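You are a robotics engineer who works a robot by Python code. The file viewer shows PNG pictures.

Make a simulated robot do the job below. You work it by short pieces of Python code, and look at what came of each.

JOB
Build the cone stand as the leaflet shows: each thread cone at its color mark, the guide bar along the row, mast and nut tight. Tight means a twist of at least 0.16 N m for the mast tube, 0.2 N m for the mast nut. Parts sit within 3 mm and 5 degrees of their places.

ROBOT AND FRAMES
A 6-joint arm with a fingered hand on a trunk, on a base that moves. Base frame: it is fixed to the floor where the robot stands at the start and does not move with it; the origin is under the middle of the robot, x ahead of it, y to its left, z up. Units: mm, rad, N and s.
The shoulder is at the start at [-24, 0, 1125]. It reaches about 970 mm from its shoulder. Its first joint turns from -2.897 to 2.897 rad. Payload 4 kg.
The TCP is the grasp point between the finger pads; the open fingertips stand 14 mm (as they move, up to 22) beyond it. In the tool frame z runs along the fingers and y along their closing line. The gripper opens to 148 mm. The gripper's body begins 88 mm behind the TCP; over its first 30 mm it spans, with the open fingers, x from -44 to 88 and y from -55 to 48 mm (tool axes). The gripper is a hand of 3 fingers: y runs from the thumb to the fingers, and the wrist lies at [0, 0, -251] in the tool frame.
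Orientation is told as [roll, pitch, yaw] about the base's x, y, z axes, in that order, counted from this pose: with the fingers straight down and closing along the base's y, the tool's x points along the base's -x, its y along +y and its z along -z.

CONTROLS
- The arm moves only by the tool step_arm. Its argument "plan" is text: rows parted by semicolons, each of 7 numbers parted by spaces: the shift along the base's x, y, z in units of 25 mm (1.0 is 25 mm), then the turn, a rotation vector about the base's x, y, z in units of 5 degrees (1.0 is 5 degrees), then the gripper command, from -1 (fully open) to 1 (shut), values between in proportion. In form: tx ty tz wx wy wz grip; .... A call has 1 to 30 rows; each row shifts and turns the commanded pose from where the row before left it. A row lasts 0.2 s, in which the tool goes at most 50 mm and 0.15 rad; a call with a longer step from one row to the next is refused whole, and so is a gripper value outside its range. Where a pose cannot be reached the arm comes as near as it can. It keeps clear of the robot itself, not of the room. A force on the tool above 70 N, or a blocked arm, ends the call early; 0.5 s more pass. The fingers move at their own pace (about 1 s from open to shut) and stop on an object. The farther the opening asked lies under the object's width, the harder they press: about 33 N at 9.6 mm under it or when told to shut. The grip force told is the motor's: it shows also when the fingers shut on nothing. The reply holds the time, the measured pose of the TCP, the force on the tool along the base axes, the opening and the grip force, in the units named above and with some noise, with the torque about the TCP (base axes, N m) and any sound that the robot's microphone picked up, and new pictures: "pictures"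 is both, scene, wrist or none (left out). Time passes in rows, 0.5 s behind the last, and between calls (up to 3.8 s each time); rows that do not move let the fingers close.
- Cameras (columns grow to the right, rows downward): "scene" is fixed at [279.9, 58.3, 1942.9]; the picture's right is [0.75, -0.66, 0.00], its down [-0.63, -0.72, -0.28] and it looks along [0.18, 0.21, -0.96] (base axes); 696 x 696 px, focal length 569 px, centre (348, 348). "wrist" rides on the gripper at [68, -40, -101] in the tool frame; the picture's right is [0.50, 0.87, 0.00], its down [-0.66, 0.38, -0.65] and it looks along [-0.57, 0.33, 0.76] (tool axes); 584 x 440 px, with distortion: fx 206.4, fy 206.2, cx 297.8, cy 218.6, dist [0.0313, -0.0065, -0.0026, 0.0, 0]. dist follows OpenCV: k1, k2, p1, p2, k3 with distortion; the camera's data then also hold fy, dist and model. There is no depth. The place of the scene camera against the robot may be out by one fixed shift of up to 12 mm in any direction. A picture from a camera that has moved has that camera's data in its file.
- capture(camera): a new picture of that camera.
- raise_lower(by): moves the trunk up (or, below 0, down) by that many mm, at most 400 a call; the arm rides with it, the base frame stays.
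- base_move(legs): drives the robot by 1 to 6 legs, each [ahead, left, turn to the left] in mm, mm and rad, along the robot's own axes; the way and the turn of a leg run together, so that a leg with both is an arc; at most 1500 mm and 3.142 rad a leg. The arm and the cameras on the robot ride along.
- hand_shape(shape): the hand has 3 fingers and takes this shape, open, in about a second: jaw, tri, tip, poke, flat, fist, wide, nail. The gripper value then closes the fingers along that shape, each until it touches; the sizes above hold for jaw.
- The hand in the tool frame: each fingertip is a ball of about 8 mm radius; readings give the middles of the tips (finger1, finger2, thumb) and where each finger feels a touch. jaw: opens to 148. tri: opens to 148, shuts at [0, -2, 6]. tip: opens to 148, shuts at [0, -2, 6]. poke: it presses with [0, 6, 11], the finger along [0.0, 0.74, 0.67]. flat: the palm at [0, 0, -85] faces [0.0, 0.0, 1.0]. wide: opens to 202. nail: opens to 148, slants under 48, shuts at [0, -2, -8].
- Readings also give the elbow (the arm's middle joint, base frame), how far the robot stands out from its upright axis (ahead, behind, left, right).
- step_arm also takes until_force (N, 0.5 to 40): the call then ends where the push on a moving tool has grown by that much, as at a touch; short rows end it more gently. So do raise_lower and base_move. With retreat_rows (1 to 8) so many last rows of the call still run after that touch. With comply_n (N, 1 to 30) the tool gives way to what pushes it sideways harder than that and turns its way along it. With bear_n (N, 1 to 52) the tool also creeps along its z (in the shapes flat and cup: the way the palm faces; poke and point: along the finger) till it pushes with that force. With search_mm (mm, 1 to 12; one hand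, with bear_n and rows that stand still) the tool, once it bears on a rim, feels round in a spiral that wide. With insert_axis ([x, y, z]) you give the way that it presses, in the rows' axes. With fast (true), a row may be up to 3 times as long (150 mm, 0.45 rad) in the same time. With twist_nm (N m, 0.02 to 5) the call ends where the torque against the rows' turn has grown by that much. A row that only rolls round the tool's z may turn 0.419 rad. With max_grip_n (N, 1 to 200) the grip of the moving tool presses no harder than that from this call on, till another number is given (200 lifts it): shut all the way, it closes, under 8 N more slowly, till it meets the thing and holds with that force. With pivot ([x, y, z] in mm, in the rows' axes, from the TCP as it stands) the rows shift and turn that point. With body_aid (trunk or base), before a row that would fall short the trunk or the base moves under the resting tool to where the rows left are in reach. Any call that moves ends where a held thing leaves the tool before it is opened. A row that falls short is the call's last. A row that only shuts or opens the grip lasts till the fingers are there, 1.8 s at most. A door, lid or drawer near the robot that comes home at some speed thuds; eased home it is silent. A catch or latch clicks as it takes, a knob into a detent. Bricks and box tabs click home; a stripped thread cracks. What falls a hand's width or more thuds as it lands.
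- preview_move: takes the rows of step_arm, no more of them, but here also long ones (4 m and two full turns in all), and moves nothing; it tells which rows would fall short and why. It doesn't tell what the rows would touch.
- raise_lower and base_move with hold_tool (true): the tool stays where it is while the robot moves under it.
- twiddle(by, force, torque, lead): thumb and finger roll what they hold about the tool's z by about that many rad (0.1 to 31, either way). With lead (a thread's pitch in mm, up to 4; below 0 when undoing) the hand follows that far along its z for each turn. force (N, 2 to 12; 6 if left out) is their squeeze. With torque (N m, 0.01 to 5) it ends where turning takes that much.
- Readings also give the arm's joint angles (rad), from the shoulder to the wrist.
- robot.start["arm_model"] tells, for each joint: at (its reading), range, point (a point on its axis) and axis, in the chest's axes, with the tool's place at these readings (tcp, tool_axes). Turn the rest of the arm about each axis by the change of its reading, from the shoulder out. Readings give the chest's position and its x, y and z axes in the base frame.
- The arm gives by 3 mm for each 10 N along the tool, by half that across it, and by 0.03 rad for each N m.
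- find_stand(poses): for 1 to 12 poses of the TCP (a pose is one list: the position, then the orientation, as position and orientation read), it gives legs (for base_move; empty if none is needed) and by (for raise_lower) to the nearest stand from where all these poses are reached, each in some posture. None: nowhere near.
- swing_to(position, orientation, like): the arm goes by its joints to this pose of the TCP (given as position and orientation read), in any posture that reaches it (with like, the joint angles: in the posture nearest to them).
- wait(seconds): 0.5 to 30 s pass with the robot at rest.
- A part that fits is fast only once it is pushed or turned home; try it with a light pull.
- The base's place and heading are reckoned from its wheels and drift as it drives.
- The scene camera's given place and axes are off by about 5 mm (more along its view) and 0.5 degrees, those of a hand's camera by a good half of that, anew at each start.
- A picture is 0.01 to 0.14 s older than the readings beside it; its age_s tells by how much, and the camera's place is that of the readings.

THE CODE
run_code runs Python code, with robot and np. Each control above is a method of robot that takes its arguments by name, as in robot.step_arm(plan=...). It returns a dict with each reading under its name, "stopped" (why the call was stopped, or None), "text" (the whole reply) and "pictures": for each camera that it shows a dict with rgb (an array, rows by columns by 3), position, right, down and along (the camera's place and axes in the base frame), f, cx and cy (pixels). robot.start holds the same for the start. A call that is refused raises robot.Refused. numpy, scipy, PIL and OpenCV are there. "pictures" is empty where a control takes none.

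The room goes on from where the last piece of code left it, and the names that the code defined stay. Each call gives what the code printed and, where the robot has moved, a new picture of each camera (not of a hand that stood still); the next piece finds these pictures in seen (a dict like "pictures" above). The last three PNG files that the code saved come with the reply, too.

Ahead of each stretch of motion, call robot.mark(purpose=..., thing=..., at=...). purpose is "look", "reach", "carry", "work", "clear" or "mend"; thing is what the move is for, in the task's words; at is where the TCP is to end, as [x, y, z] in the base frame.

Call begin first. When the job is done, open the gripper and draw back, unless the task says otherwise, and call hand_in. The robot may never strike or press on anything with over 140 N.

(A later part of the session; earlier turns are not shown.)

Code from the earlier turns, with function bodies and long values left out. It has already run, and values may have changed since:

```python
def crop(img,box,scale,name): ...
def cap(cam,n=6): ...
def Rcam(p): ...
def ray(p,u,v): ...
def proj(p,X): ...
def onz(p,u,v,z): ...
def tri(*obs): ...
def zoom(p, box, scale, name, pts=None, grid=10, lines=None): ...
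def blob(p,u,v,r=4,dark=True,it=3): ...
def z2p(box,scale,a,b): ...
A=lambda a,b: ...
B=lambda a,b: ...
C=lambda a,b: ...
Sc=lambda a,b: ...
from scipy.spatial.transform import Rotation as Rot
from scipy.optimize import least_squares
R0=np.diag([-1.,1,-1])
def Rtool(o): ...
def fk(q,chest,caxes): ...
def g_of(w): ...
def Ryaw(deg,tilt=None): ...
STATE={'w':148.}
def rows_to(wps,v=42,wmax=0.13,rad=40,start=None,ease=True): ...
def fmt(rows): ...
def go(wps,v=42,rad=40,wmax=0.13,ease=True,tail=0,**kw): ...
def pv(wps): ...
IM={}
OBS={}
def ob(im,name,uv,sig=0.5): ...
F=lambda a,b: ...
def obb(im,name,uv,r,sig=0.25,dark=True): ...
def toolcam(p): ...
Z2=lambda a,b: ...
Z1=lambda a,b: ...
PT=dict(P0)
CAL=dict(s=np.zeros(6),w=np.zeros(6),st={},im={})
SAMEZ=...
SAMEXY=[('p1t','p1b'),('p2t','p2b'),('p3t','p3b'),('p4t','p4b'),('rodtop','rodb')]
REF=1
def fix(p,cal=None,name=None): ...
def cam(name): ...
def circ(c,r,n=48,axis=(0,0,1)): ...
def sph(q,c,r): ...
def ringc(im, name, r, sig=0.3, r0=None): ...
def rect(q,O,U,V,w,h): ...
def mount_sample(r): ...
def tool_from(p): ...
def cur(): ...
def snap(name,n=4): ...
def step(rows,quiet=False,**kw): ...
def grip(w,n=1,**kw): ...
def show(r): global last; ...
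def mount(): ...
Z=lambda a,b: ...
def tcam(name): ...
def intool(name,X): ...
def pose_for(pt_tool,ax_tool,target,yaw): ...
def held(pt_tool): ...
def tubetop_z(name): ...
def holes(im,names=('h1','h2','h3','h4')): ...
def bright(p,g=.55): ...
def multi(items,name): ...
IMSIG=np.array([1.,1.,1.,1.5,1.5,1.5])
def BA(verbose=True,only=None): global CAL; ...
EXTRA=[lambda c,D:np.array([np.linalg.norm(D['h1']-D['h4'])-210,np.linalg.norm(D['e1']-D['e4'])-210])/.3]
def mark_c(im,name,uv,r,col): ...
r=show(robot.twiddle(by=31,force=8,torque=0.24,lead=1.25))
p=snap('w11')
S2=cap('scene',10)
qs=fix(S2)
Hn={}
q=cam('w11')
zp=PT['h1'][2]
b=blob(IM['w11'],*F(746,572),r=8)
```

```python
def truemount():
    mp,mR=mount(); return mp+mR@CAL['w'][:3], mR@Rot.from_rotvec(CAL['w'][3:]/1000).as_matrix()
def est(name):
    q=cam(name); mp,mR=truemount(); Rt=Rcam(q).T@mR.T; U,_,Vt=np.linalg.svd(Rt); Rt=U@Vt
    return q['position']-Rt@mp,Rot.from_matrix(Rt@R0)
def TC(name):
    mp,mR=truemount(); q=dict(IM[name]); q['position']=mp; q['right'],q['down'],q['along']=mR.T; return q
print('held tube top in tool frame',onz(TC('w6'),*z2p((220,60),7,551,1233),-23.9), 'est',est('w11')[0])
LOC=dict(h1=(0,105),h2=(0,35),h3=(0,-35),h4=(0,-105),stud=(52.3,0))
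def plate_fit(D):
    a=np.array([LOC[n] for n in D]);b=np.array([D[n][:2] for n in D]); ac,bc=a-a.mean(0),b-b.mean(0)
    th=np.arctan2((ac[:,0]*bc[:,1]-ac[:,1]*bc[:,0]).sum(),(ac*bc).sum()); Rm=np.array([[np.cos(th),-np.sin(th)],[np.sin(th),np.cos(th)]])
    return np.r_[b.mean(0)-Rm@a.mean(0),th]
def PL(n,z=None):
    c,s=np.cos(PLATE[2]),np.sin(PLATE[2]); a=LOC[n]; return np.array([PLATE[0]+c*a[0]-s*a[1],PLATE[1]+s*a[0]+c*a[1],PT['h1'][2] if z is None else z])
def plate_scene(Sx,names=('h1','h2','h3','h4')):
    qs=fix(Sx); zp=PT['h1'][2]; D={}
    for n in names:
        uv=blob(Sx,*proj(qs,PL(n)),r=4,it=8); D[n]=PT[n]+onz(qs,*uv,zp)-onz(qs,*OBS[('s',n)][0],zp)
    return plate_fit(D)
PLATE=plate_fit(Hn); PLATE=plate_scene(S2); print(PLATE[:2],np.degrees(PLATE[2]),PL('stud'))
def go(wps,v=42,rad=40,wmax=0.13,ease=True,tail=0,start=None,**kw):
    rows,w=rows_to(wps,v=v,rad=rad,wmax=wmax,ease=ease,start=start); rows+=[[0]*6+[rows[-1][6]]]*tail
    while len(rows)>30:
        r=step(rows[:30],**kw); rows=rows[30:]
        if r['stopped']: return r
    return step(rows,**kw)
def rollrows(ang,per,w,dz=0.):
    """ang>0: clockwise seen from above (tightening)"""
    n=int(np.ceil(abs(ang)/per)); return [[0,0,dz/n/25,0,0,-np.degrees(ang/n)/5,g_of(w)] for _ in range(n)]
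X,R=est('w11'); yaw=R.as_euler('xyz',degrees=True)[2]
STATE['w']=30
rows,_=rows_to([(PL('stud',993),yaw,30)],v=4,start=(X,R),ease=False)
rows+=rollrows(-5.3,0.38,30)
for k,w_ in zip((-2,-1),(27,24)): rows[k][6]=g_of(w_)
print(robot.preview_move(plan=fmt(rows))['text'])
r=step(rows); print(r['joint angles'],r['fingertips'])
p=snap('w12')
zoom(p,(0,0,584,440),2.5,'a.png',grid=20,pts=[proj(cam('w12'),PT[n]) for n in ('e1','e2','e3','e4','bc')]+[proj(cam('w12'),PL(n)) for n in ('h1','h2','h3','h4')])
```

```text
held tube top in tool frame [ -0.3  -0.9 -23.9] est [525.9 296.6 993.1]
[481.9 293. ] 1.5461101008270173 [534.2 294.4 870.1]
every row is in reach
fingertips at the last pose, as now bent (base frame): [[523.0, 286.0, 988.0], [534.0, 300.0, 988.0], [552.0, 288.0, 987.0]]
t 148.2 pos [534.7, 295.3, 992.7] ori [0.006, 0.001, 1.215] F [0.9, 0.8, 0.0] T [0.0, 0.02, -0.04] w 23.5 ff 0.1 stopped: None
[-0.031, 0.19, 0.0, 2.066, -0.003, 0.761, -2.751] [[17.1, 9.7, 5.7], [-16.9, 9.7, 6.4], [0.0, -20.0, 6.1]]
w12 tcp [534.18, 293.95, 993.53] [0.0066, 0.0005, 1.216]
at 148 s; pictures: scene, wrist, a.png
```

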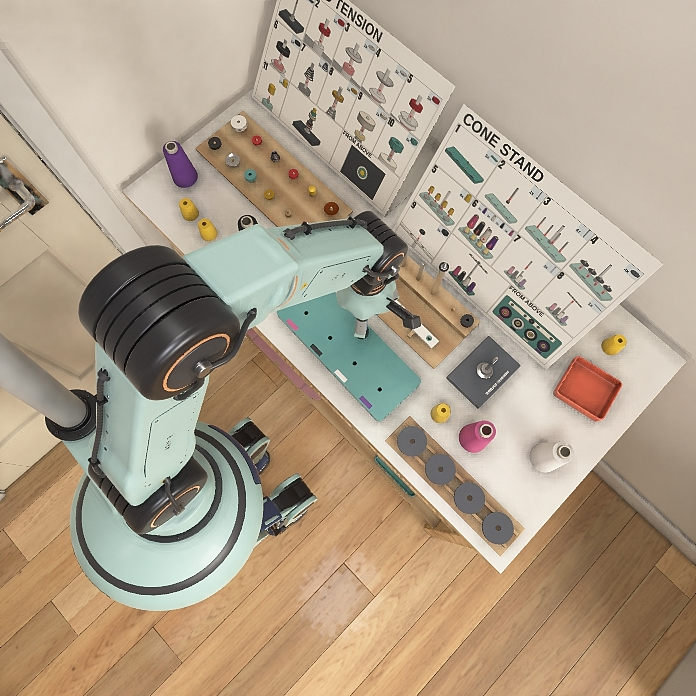

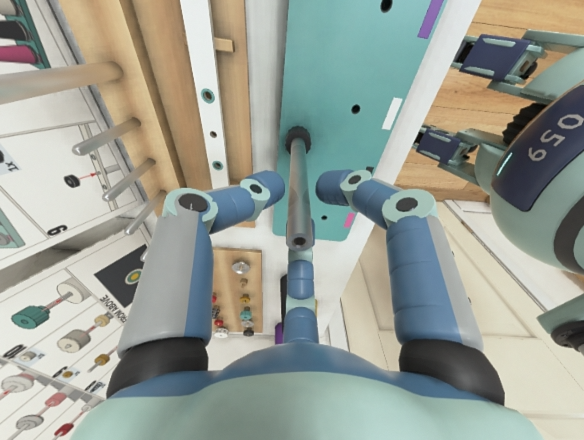

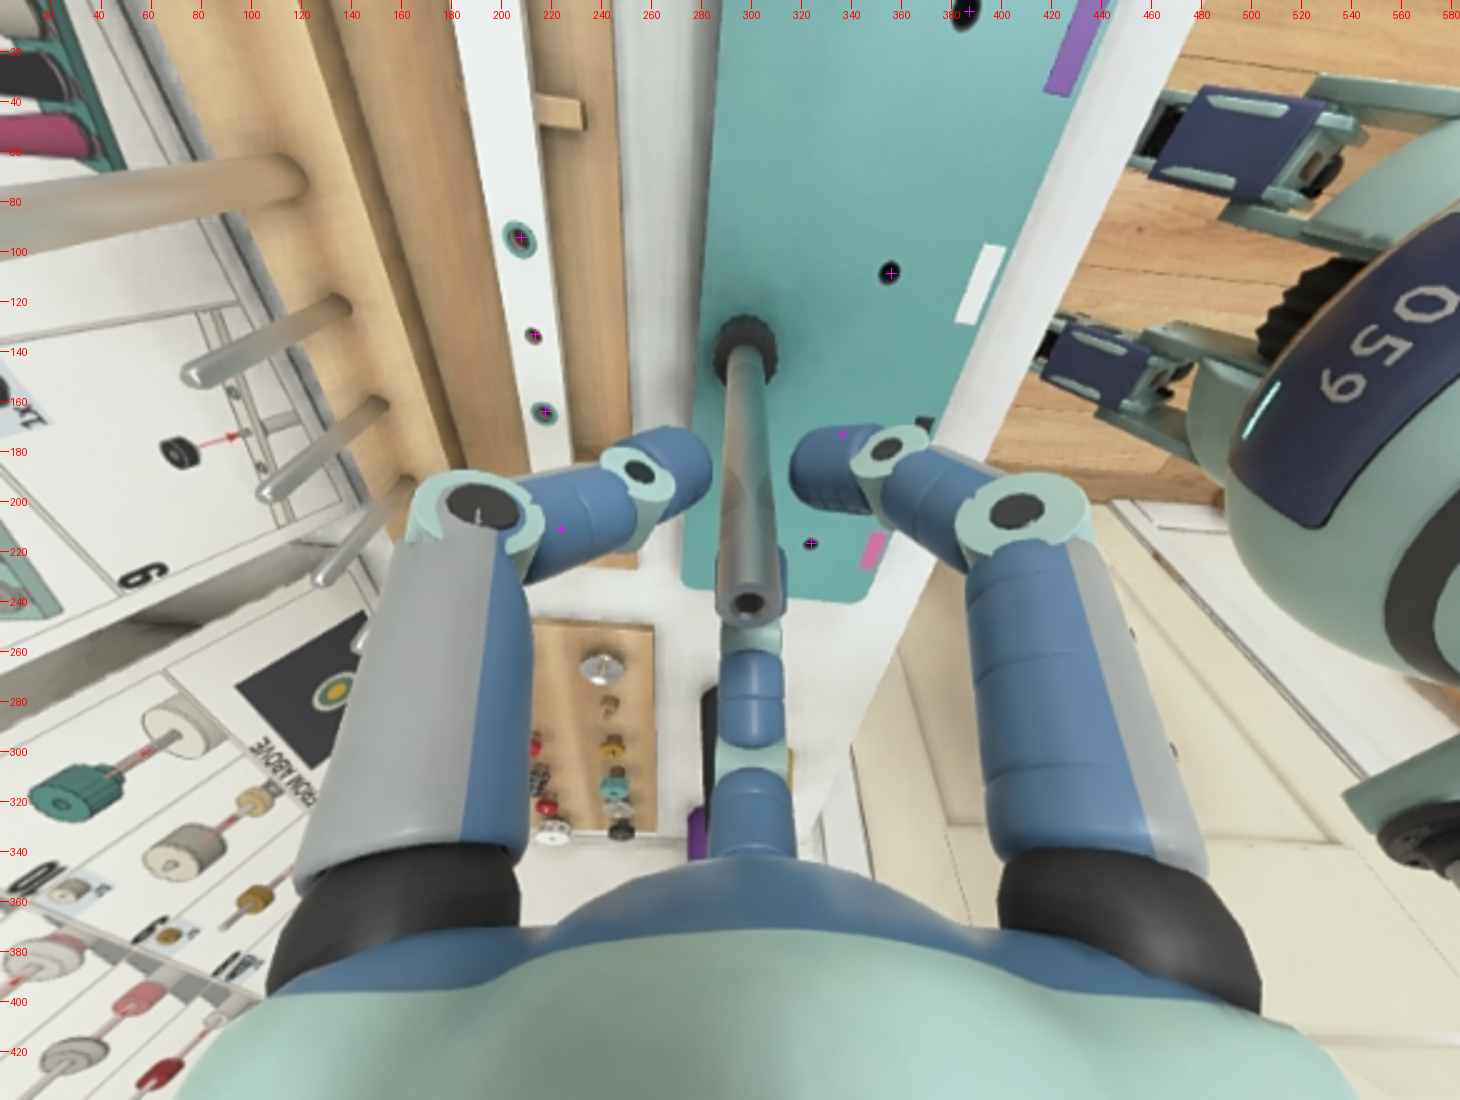

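```python
for n,r_ in(('e3',9.5),('e2',7.5),('bc',6)): print(proj(cam('w12'),PT[n]),ringc('w12',n,r_))
ob('w12','p4t',F(196,377),.8); ob('w12','p3t',F(266,493),.8); ob('w12','p2t',F(321,578),.8); ob('w12','p4b',F(335,308),1); ob('w12','p3b',F(377,406),1); ob('w12','rodb',F(281,179),1.2); ob('w12','tr1',F(638,568),.7)
for n in('h1','h2','h3','h4'): PT[n+'b']=PL(n); ob('s',n+'b',blob(S2,*proj(fix(S2),PL(n)),r=4,it=6),.25)
SAMEZ[0]+=['h1b','h2b','h3b','h4b']
obb('w11','h3b',F(859,396),7); obb('w11','h4b',F(1020,323),7); obb('w12','h3b',F(890,273),7); obb('w12','h1b',F(811,543),5)
ob('w11','tt2',blob(IM['w11'],*F(746,572),r=8),.4); ob('w12','tt2',blob(IM['w12'],*F(748,603),r=8),.4)
BA(only=('tt2','h1b','h2b','h3b','h4b','p1t','p2t','p3t','p4t','rodb','tubetop')); print(est('w12')[0],est('w12')[1].as_euler('xyz'))
```

```text
[208.1  94.7] [207.4  95.5]
[217.5 164.3] [217.2 165.2]
[213.5 133.2] [212.9 134.1]
cost 47.7 n 545 scene [  3.1   1.3 -12.    4.5   7.    0.2] wrist [-0.9  0.5 -0.5  4.5 -2.2  1.3] +- [0.5 1.7 1.9 1.6 2.  2.2] stands {0: array([ 1.1,  6.9,  0.5, -0.3,  0.1,  2.2])}
  h1b [479.1 398.1 870.2] [0.6 0.7 2.5]
  h2b [481.1 328.2 870.2] [0.7 0.7 2.5]
  h3b [483.1 257.8 870.2] [0.5 0.5 2.5]
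  h4b [484.8 187.9 870.2] [0.6 0.5 2.5]
  p1t [688.4 430.4 942.9] [0.8 0.9 2.6]
  p2t [690.8 388.3 942.9] [0.8 0.8 2.6]
  p3t [693.6 346.7 942.9] [0.8 0.8 2.6]
  p4t [695.9 305.2 942.9] [0.8 0.8 2.6]
  rodb [699.  263.6 873.1] [0.8 0.8 2.7]
  tt2 [ 534.3  294.3 1019.9] [0.5 0.6 2.6]
  tubetop [ 701.4  211.4 1020.2] [0.6 0.6 2.5]
  big w0 e1 [ 0.3 -0.9]
[533.9 293.7 993. ] [0.  0.  1.2]
at 148 s; pictures: none, as the robot has not moved
```

```python
r=grip(0,max_grip_n=14); print(r['fingertips'])
def turnrows(angs,pitch=1.1): return [[0,0,-a/(2*np.pi)*pitch/25,0,0,-np.degrees(a)/5,1] for a in angs]
r=step(turnrows([.03,.04,.06,.08,.1,.12,.14]+[.16]*23),twist_nm=0.1); print(r['joint angles'],r['fingertips'])
p=snap('w13')
zoom(p,(0,0,584,440),2.5,'a.png',grid=20,pts=[proj(cam('w13'),PT[n]) for n in ('e1','e2','e3','e4','bc')]+[proj(cam('w13'),PL(n)) for n in ('h1','h2','h3','h4')])
```

```text
t 149.3 pos [534.9, 295.4, 992.4] ori [0.006, 0.001, 1.211] F [0.5, 0.4, 0.1] T [-0.01, -0.02, -0.01] w 8.8 ff 8.9 stopped: None
  extra: {'mean force': [0.26, 0.24, 0.6], 'touch': [[5.1, 2.6, 5.7], [-5.5, 2.3, 5.9], [-0.4, -6.5, 5.8]]}
[[10.0, 6.4, 6.0], [-11.2, 6.0, 5.7], [-0.7, -13.0, 5.5]]
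t 152.2 pos [534.5, 295.0, 992.1] ori [0.006, -0.004, 0.342] F [-1.7, 0.3, -0.3] T [0.03, -0.04, 0.12] w 8.1 ff 14.1 stopped: stopped in row 10: the torque grew by the amount asked; the commanded pose is now the measured one
  extra: {'touch': [[4.7, 0.9, 5.2], [-6.1, 4.8, 4.8], [-0.5, -8.0, 6.4]], 'stopped in row 10': 'the torque grew by the amount asked; the commanded pose is now the measured one'}
[-0.03, 0.185, 0.0, 2.075, 0.003, 0.747, -1.885] [[10.3, 1.9, 4.6], [-8.7, 8.7, 5.7], [0.2, -11.6, 5.5]]
w13 tcp [532.18, 293.44, 992.16] [0.0058, -0.0033, 0.3425]
at 152 s; pictures: scene, wrist, a.png
```

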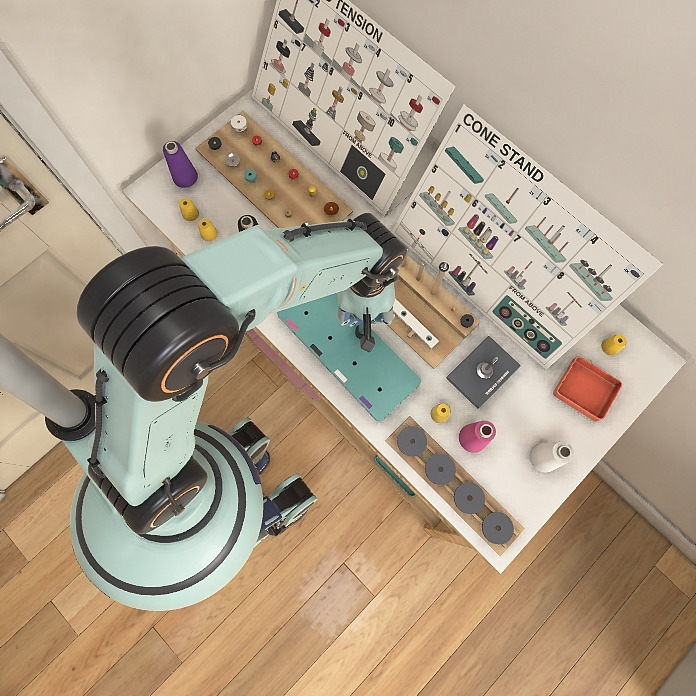

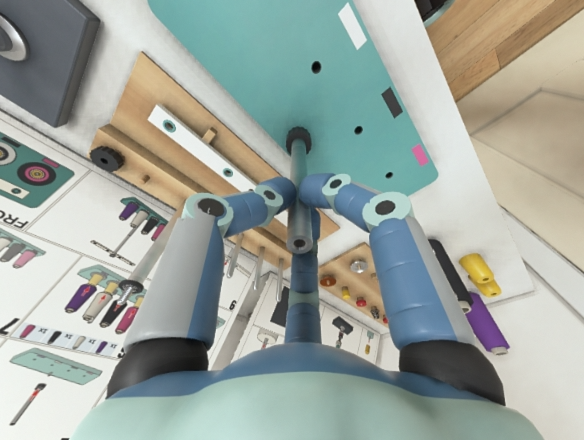

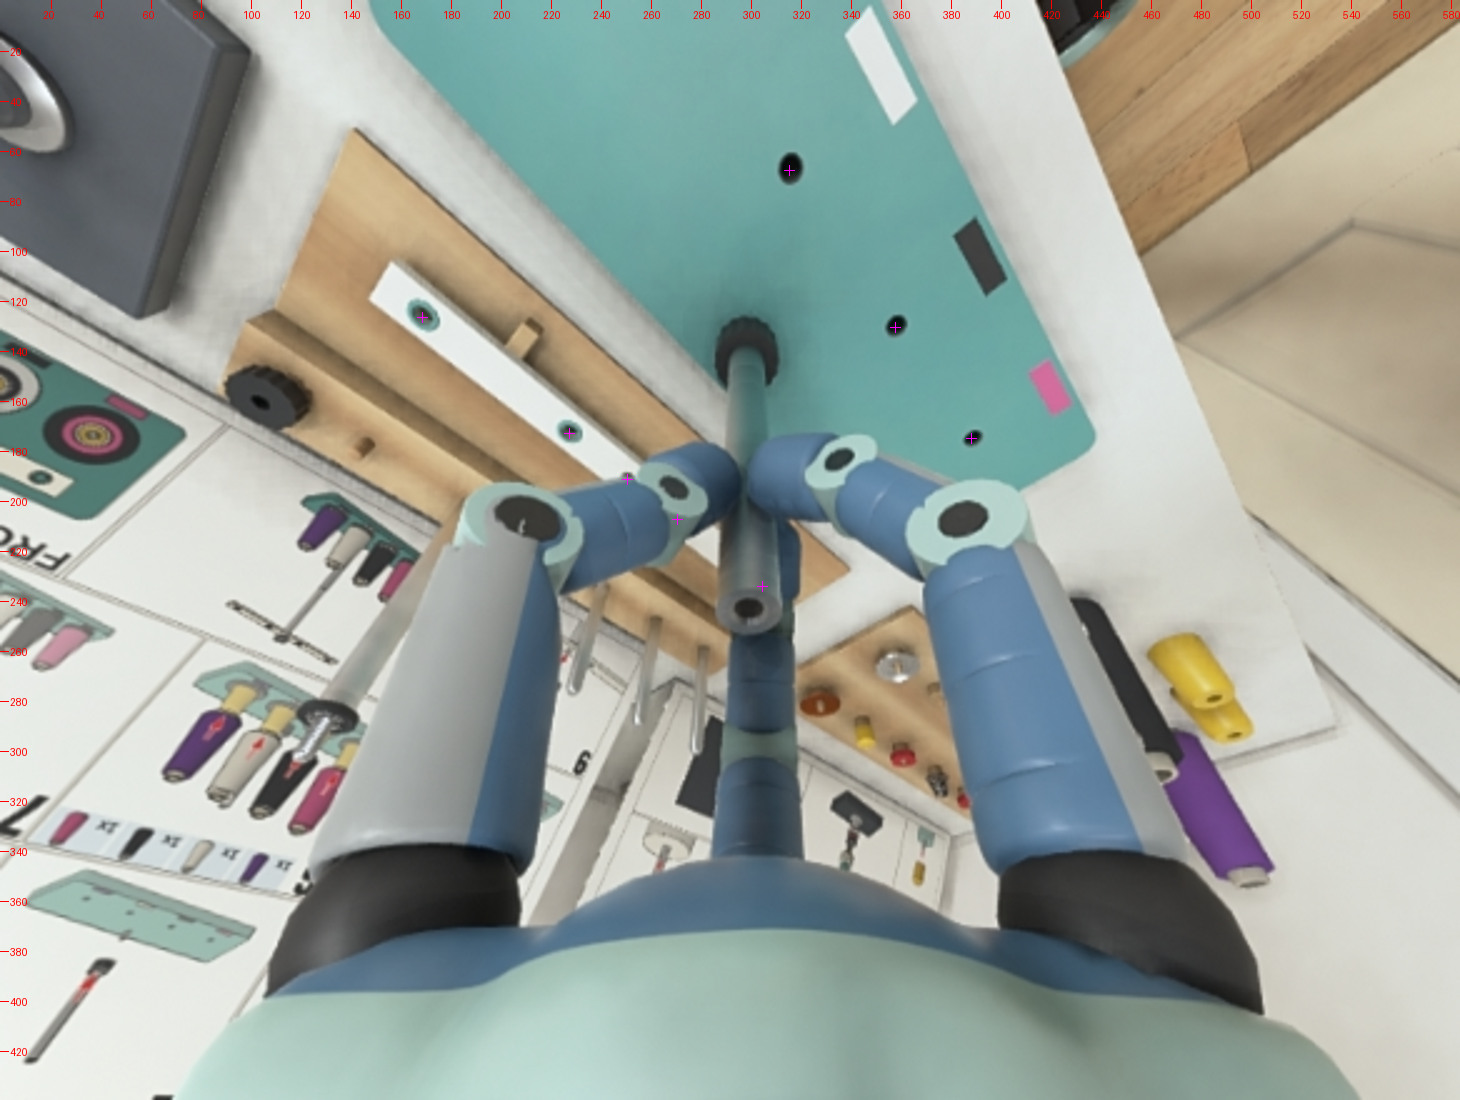

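```python
r=step([[0]*6+[1]]*2+turnrows([.04]*28,pitch=.5),twist_nm=0.1,max_grip_n=30); print(r['joint angles'],r['fingertips'])
p=snap('w14')
zoom(p,(0,0,584,440),2.5,'a.png',grid=20,pts=[proj(cam('w14'),PT[n]) for n in ('e1','e2','e3','e4','bc')]+[proj(cam('w14'),PL(n)) for n in ('h1','h2','h3','h4')])
```

```text
t 154.0 pos [533.7, 294.4, 990.7] ori [0.005, -0.005, 0.22] F [-1.3, 0.2, 0.7] T [0.02, -0.02, 0.23] w 8.4 ff 30.1 stopped: stopped in row 6: the torque grew by the amount asked; the commanded pose is now the measured one
  extra: {'touch': [[3.9, 1.7, 5.1], [-6.3, 6.1, 7.0], [-0.6, -5.9, 4.4]], 'stopped in row 6': 'the torque grew by the amount asked; the commanded pose is now the measured one'}
[-0.03, 0.185, 0.0, 2.079, 0.003, 0.744, -1.761] [[8.9, 2.4, 4.1], [-8.7, 8.7, 5.7], [-0.2, -10.4, 5.3]]
w14 tcp [532.62, 294.51, 992.15] [0.0054, -0.0035, 0.217]
at 154 s; pictures: scene, wrist, a.png
```

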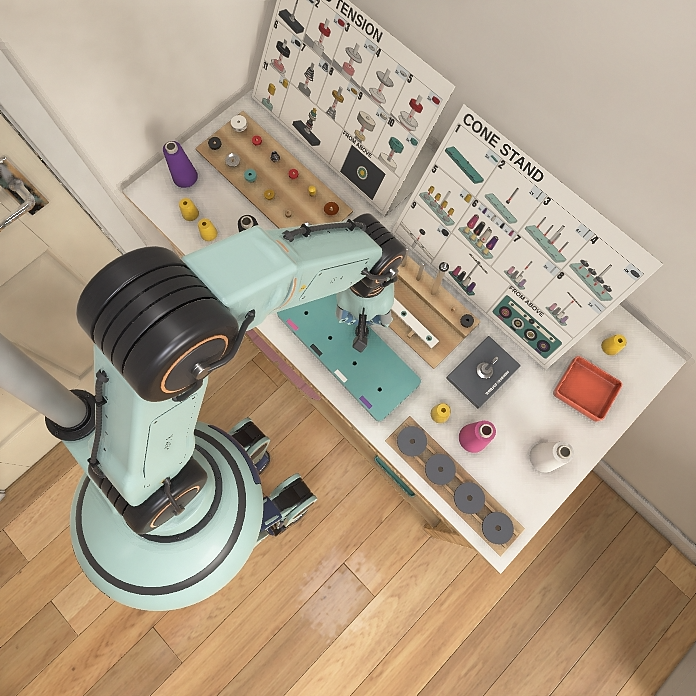

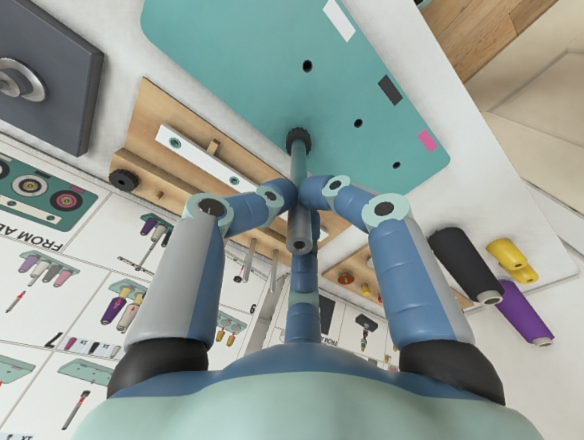

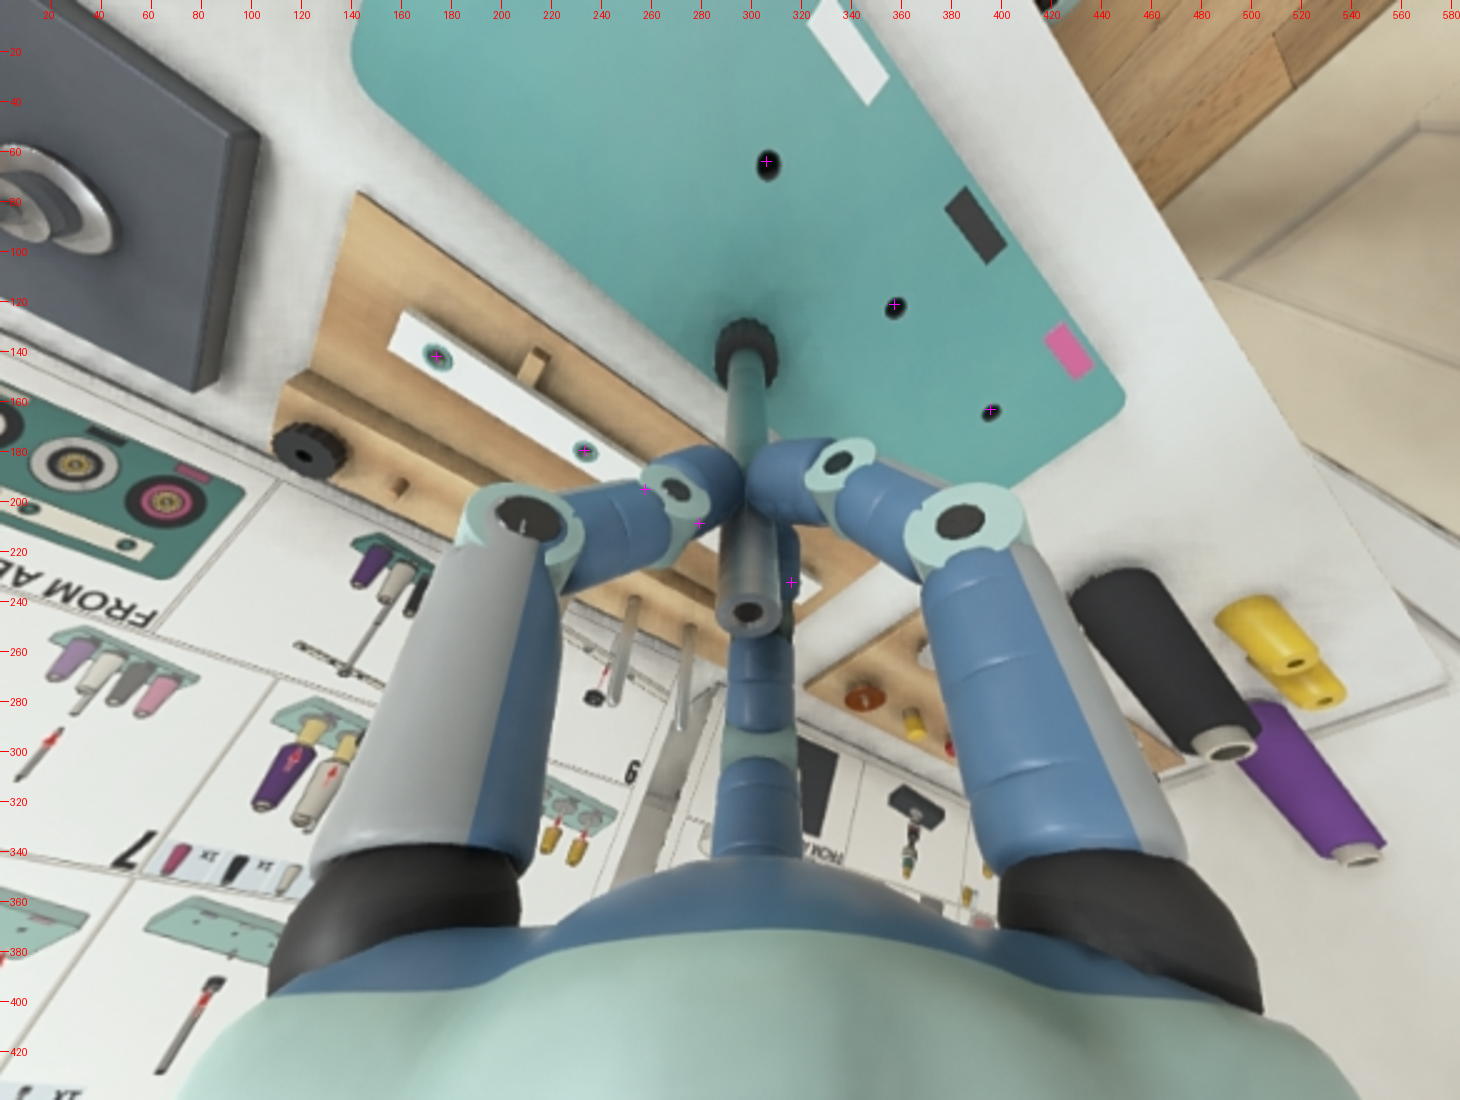

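```python
def holes(im,names=('h1','h2','h3','h4'),suf='b'):
    q=cam(im)
    for n in names:
        uv=proj(q,PT[n+suf]); c=proj(q,circ(PT[n+suf],4.5)); r_=np.linalg.norm(c-uv,axis=1).max()+2.2; m=r_+6
        if m<uv[0]<584-m and m<uv[1]<440-m:
            b=obb(im,n+suf,uv,r_); print(' ',n,np.round(b-uv,2).tolist())
for im in('w13','w14'):
    holes(im,('h1','h2','h3'))
    for n,r_ in(('e4',9),('e3',7)): ringc(im,n,r_)
ob('w13','nut',F(261,403),.5); ob('w14','nut',F(304,456),.5); ob('w13','tr2',F(355,128),.6); ob('w14','tr2',F(358,191),.6)
ob('w14','black',F(1232,752),.8); ob('w14','y2',F(1296,663),.7); ob('w14','y1',F(1326,701),.7); ob('w13','y2',F(1215,698),.7); ob('w13','y1',F(1234,734),.7); ob('w14','purple',F(1362,860),.9)
ob('w13','p3t',F(574,690),.8); ob('w13','p2t',F(639,721),.8); ob('w13','p1t',F(696,750),.8)
ob('w13','rk',F(247,320),.7); ob('w14','rk',F(286,380),.7); ob('w2','rk',Z2(243,497),.7); ob('w3','rk',z2p((220,60),7,327,148),.7); ob('w1','rk',Z1(341,420),.7); ob('w6','rk',F(430,399),.8)
ob('w11','rk2',F(137,153),.7); ob('w2','rk2',Z2(1287,968),.7); ob('w1','rk2',Z1(1375,836),.7); ob('w6','rk2',z2p((220,60),7,938,1200),.7)
BA(only=('rk','rk2','tt2','h2b','tr1','tr2','nut','tubetop'))
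PLATE=plate_fit({n:PT[n+'b'] for n in('h1','h2','h3','h4')}); S=PT['tt2'][:2]; print(PL('stud'))
it=[]
for nm in('w11','w12','w14'):
    q=cam(nm); zb=PT['h1'][2]; c=proj(q,[*S,zb]); it.append((bright(IM[nm]),(c[0]-20,c[1]-22,c[0]+20,c[1]+26),14,[proj(q,circ([*S,zb],13)),proj(q,circ([*S,zb+16],7))]))
multi(it,'a.png')
```

```text
h1 [0.5, -0.52]
  h2 [0.51, -1.09]
  h3 [0.83, -0.96]
  h1 [0.15, 1.11]
  h2 [0.26, 1.0]
  h3 [1.04, 1.31]
cost 57.9 n 623 scene [  3.1   1.4 -12.1   4.6   7.    0.4] wrist [-1.   0.6 -0.4  4.7 -2.1  1.6] +- [0.5 1.7 1.9 1.5 2.  2.2] stands {0: array([ 1.1,  7. ,  0.5, -0.3,  0.1,  2.3])}
  h2b [481.3 328.  870.3] [0.4 0.5 2.5]
  nut [703.6 175.6 883.3] [0.7 0.6 2.6]
  rk [682.5 155.6 869.4] [1.  0.8 2.8]
  rk2 [666.2 455.8 868.4] [0.9 1.3 3. ]
  tr1 [578.3 449.7 853.2] [0.7 0.7 2.6]
  tr2 [594.7 151.5 853.2] [0.7 0.6 2.6]
  tt2 [ 534.4  294.4 1020. ] [0.5 0.5 2.6]
  tubetop [ 701.4  211.3 1020.1] [0.6 0.6 2.5]
  big w0 e1 [ 0.3 -0.9]
[534.4 294.4 870.3]
at 154 s; pictures: a.png
```

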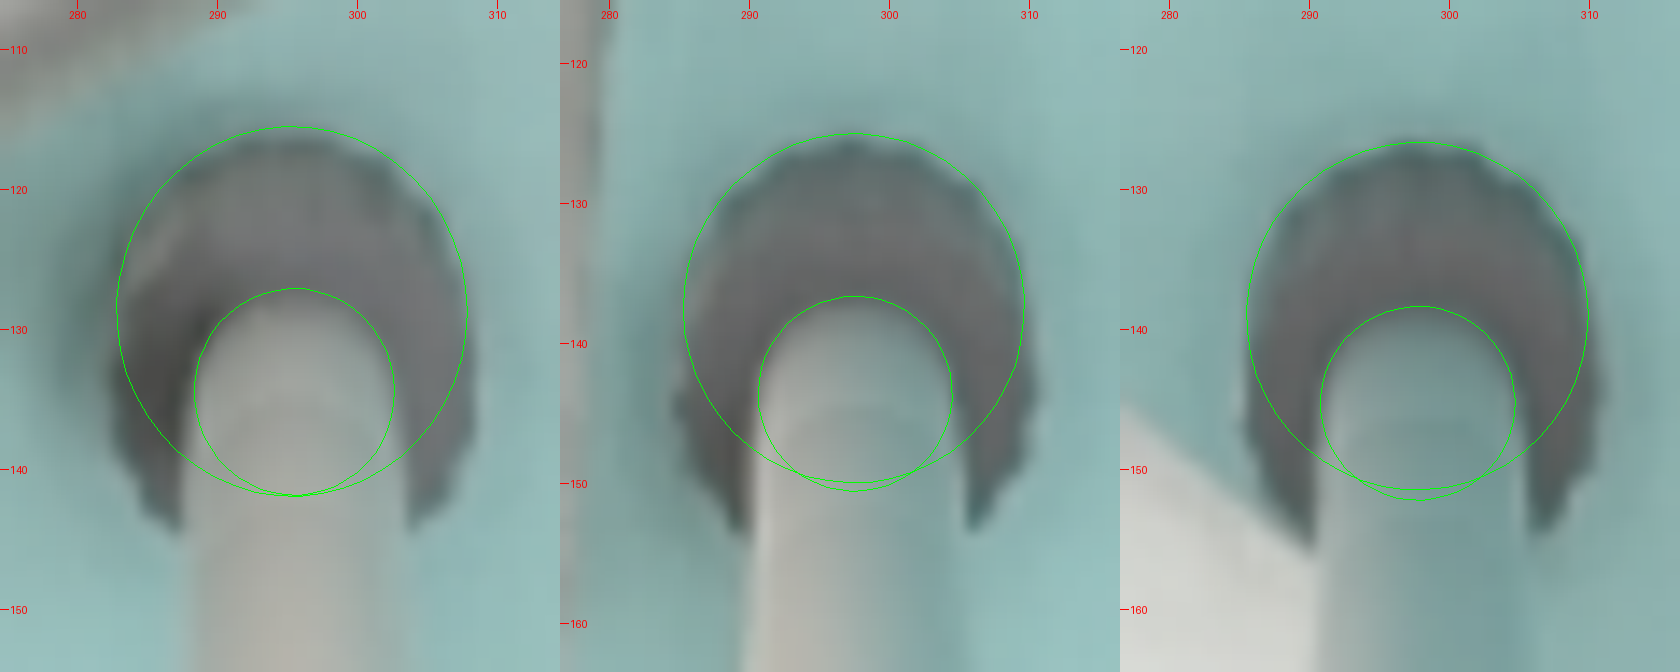

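```python
def cur():
    """best guess of the pose: mean of the TCP reading and the camera's given place"""
    X,R=tool_from(robot.capture(camera='wrist')['pictures']['wrist'])
    return (2*X+np.array(last['position'])-[.8,.4,-.3])/3,R
robot.mark(purpose='clear',thing='mast tube',at=[534,294,1050])
r=grip(30)
robot.mark(purpose='reach',thing='pin',at=[688,430,935])
X,R=est('w14'); yaw=R.as_euler('xyz',degrees=True)[2]
r=go([(PL('stud',1058),yaw,30),((680,423,1030),-52,28),((688.4,430.4,968),-57,26)],rad=[18,45],start=(X,R))
p=snap('w15')
zoom(p,(0,0,584,440),2.5,'a.png',grid=20,pts=[proj(cam('w15'),PT[n]) for n in ('e1','e2','e3','bc','p1t','p2t','p3t','p4t','tr1','rk2')])
```

```text
t 155.2 pos [533.9, 294.6, 990.7] ori [0.006, -0.003, 0.212] F [1.3, -0.7, 0.7] T [0.01, 0.0, -0.01] w 31.1 ff 0.2 stopped: None
  extra: {'mean force': [-0.33, -0.04, 0.13]}
t 158.4 pos [689.2, 431.6, 964.3] ori [-0.004, 0.009, -1.004] F [0.4, 0.0, -0.7] T [-0.03, 0.01, 0.01] w 26.9 ff 0.0 stopped: None
w15 tcp [689.17, 430.89, 967.83] [-0.0056, 0.0081, -1.0056]
at 158 s; pictures: scene, wrist, a.png
```

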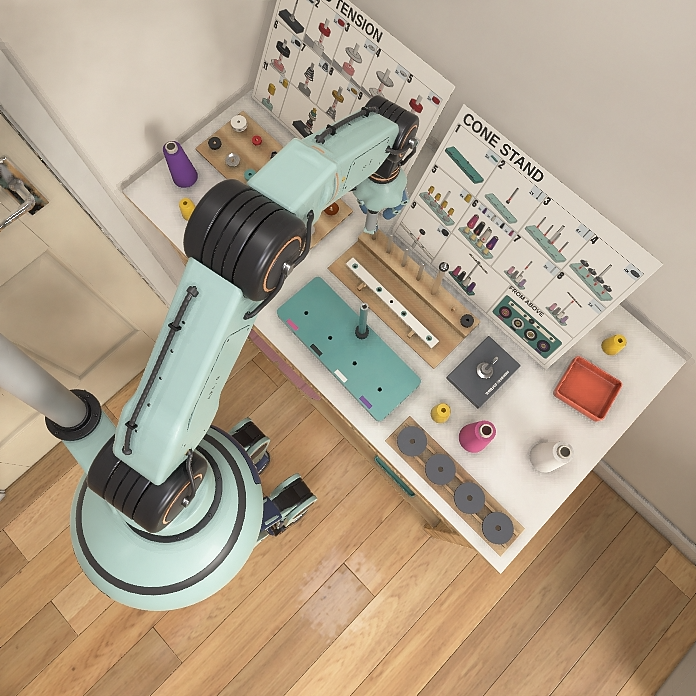

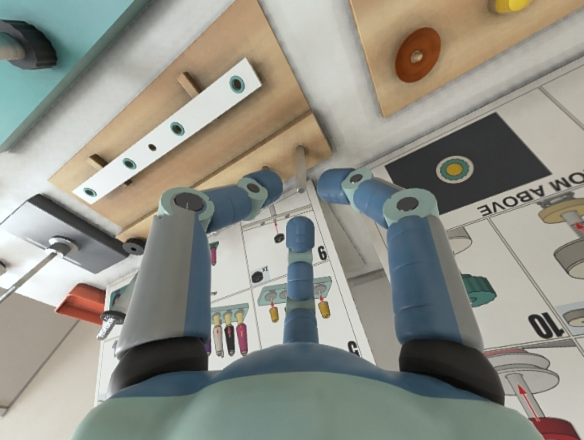

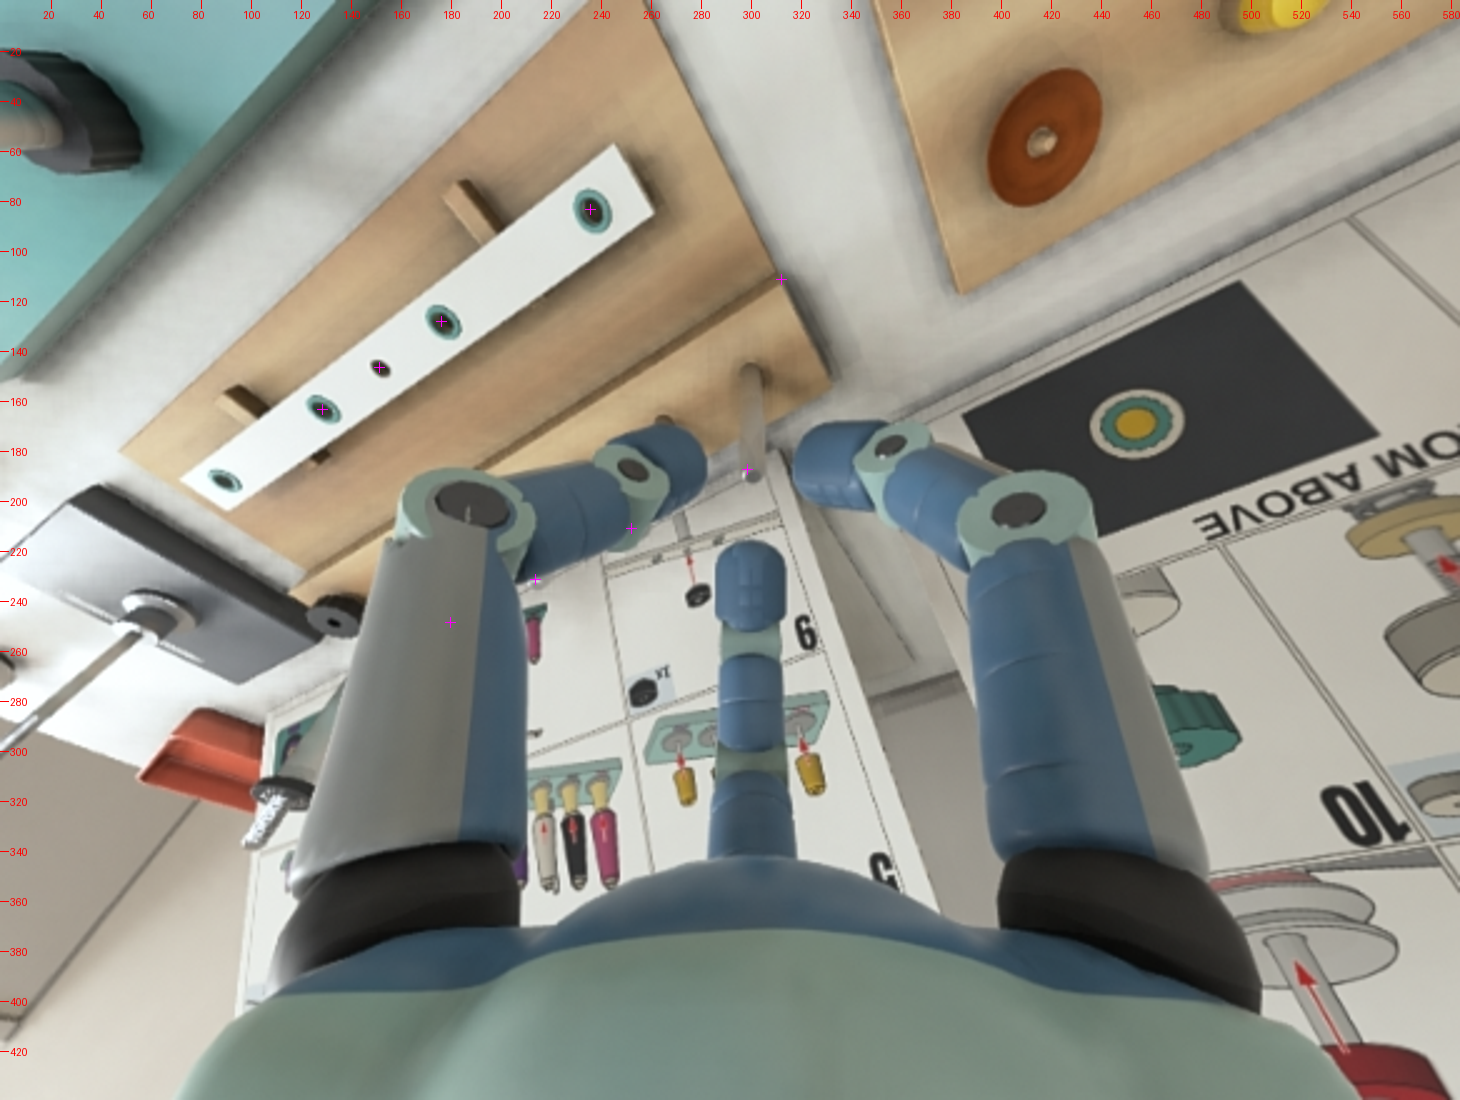

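```python
def eyes(im,names):
    q=cam(im)
    for n in names:
        uv=proj(q,PT[n]); c=proj(q,circ(PT[n],5.5 if n!='bc' else 3.3)); r_=np.linalg.norm(c-uv,axis=1).max()+1.8
        b=ringc(im,n,r_); print(' ',n,np.round(b-uv,2).tolist(),end='')
    print()
def pnp(im,sig=None):
    o=[(PT[k[1]],v[0],v[1]) for k,v in OBS.items() if k[0]==im and k[1] in PT]
    P=np.array([a[0] for a in o]);uv=np.array([a[1] for a in o]);sg=np.array([a[2] for a in o])[:,None]
    sig=IMSIG if sig is None else sig
    def res(e):
        c=dict(CAL); c['im']={im:e}; return np.r_[((np.atleast_2d(proj(fix(IM[im],c,im),P))-uv)/sg).ravel(),e/sig]
    s=least_squares(res,np.zeros(6),loss='soft_l1',f_scale=2); CAL['im'][im]=s.x
    X,R=est(im); print(im,'corr',s.x,'res',np.round(np.abs(s.fun[:-6]).max(),1),'tcp',np.round(X,2).tolist(),np.round(R.as_euler('xyz'),4).tolist()); return X,R
eyes('w15',('e1','e2','e3','e4','bc')); ob('w15','tr2',F(119,451),.7); ob('w15','nut',F(334,622),.6); ob('w15','rk2',F(780,279),.7)
X,R=pnp('w15'); q=cam('w15')
zoom(IM['w15'],(270,130,330,210),14,'a.png',lines=[proj(q,circ(PT['p1t'],3)),proj(q,circ([*PT['p1b'][:2],869.5],3))])
```

```text
e1 [1.14, 0.55]  e2 [0.84, 0.2]  e3 [0.53, 0.09]  e4 [0.45, -0.14]  bc [0.74, 0.34]
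w15 corr [-0.6 -0.4  0.2  0.5  0.2  1.2] res 1.6 tcp [688.63, 430.58, 967.99] [-0.0055, 0.0086, -1.0044]
at 158 s; pictures: a.png
```

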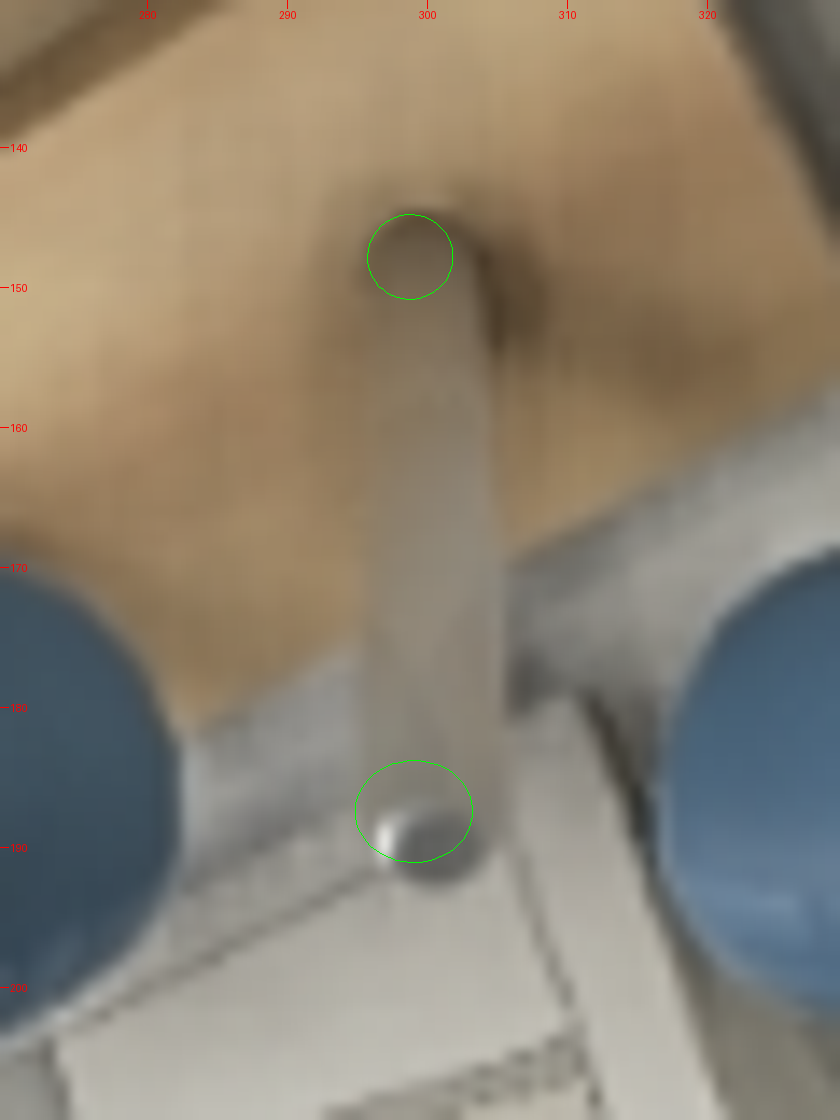

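```python
b=onz(q,299.7,148.6,869.5); print(b,[onz(q,300.5,189.8,z) for z in(943,944,945,946)])
tgt=np.array([689.1,431.1,935])
r=go([(tgt,-57,20)],v=18,start=(X,R))
p=snap('w16'); eyes('w16',('e1','e2','e3','bc')); X,R=pnp('w16'); q=cam('w16')
zoom(IM['w16'],(260,130,340,240),12,'a.png',lines=[proj(q,circ([689.1,431.1,945],2.5)),proj(q,circ([689.1,431.1,869.5],3.75))])
```

```text
[689.5 430.8 869.5] [array([690.7, 430.3, 943. ]), array([690.2, 430.6, 944. ]), array([689.6, 430.9, 945. ]), array([689.1, 431.1, 946. ])]
t 159.5 pos [689.6, 431.4, 933.9] ori [-0.003, 0.0, -0.993] F [0.4, 0.6, 0.2] T [0.01, -0.01, 0.02] w 20.9 ff 0.1 stopped: None
w16 tcp [690.12, 432.17, 934.92] [-0.0032, -0.0006, -0.9956]
  e1 [2.38, 0.92]  e2 [2.06, 0.46]  e3 [1.92, 0.45]  bc [2.05, 0.71]
w16 corr [-1.  -1.  -0.  -0.2  0.3  0.1] res 0.6 tcp [689.07, 431.15, 934.89] [-0.0036, -0.0006, -0.9955]
at 160 s; pictures: scene, wrist, a.png
```

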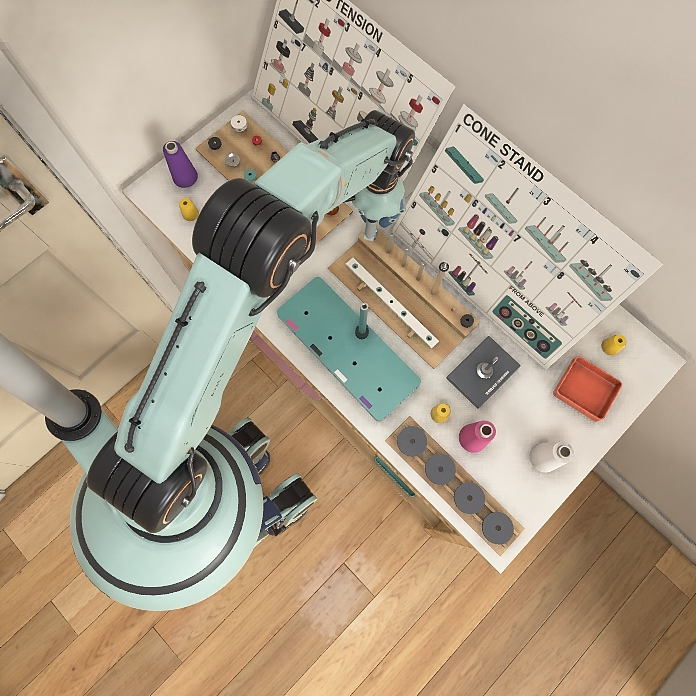

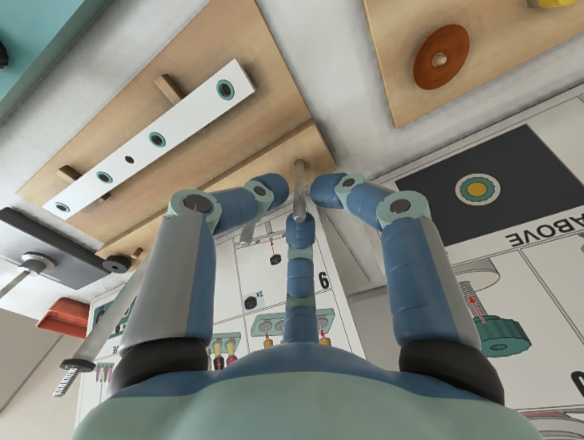

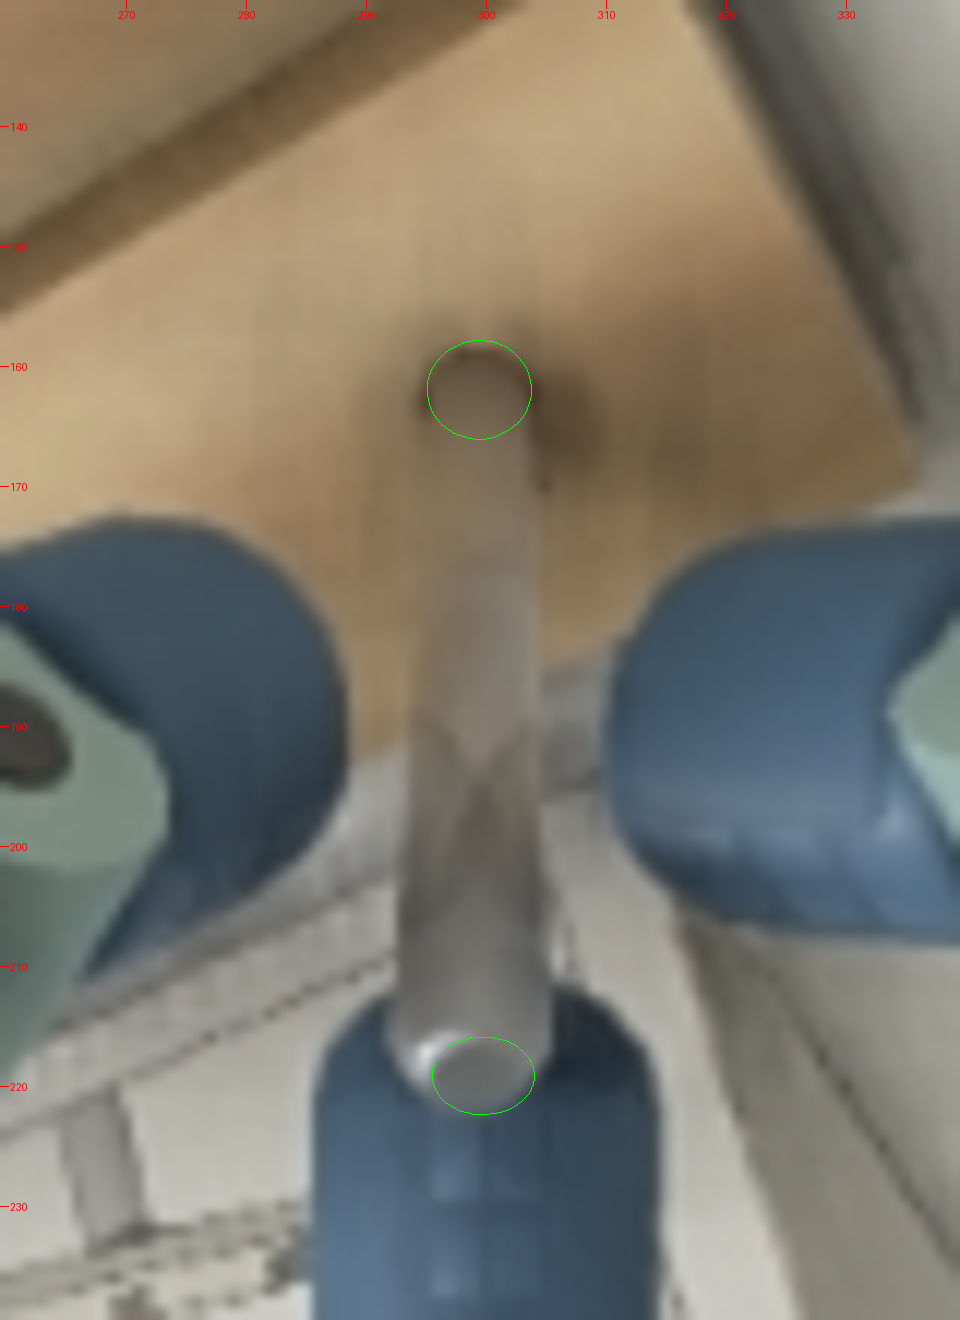

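```python
r=grip(0,max_grip_n=20); print(r['fingertips'])
robot.mark(purpose='carry',thing='pin',at=[479,398,935])
r=go([((X[0],X[1],985),-57,0),(PL('h1',985),-57,0),(PL('h1',975),-57,0)],v=36,rad=[14,10],start=(X,R))
p=snap('w17'); print(last['fingertips'])
holes('w17',('h1','h2','h3','h4')); X,R=pnp('w17'); q=cam('w17')
zoom(IM['w17'],(260,120,340,240),12,'a.png',lines=[proj(q,circ(PL('h1'),4.5))])
zoom(IM['w17'],(0,0,584,440),2.5,'b.png',grid=20,pts=[v[0] for k,v in OBS.items() if k[0]=='w17'])
```

```text
t 160.9 pos [689.6, 431.3, 934.1] ori [-0.003, 0.0, -0.993] F [-0.8, -1.0, -1.3] T [0.02, 0.06, -0.02] w 6.5 ff 20.0 stopped: None
  extra: {'mean force': [0.0, 0.09, 0.25], 'touch': [[4.6, 4.1, 4.9], [-2.6, 3.3, 3.8], [0.8, -0.9, 4.0]]}
[[8.6, 4.9, 4.2], [-7.9, 3.2, 4.2], [0.7, -6.3, 3.8]]
t 163.3 pos [481.0, 398.0, 972.4] ori [0.009, -0.007, -0.994] F [0.5, 0.1, -0.5] T [-0.04, -0.01, -0.01] w 5.8 ff 20.3 stopped: None
  extra: {'touch': [[4.8, 4.2, 3.8], [-3.2, 2.8, 3.7], [0.5, -1.3, 4.3]]}
w17 tcp [479.51, 398.38, 973.58] [0.0086, -0.0048, -0.9939]
[[9.1, 5.7, 5.2], [-7.9, 3.2, 4.2], [0.7, -6.3, 3.8]]
  h1 [0.27, -0.64]
  h2 [0.45, -0.67]
  h3 [0.51, -0.68]
  h4 [0.81, -0.71]
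w17 corr [ 0.  -0.2  1.  -0.6 -0.2 -0.4] res 0.5 tcp [479.55, 398.07, 974.62] [0.0084, -0.0054, -0.9942]
at 163 s; pictures: scene, wrist, a.png, b.png
```

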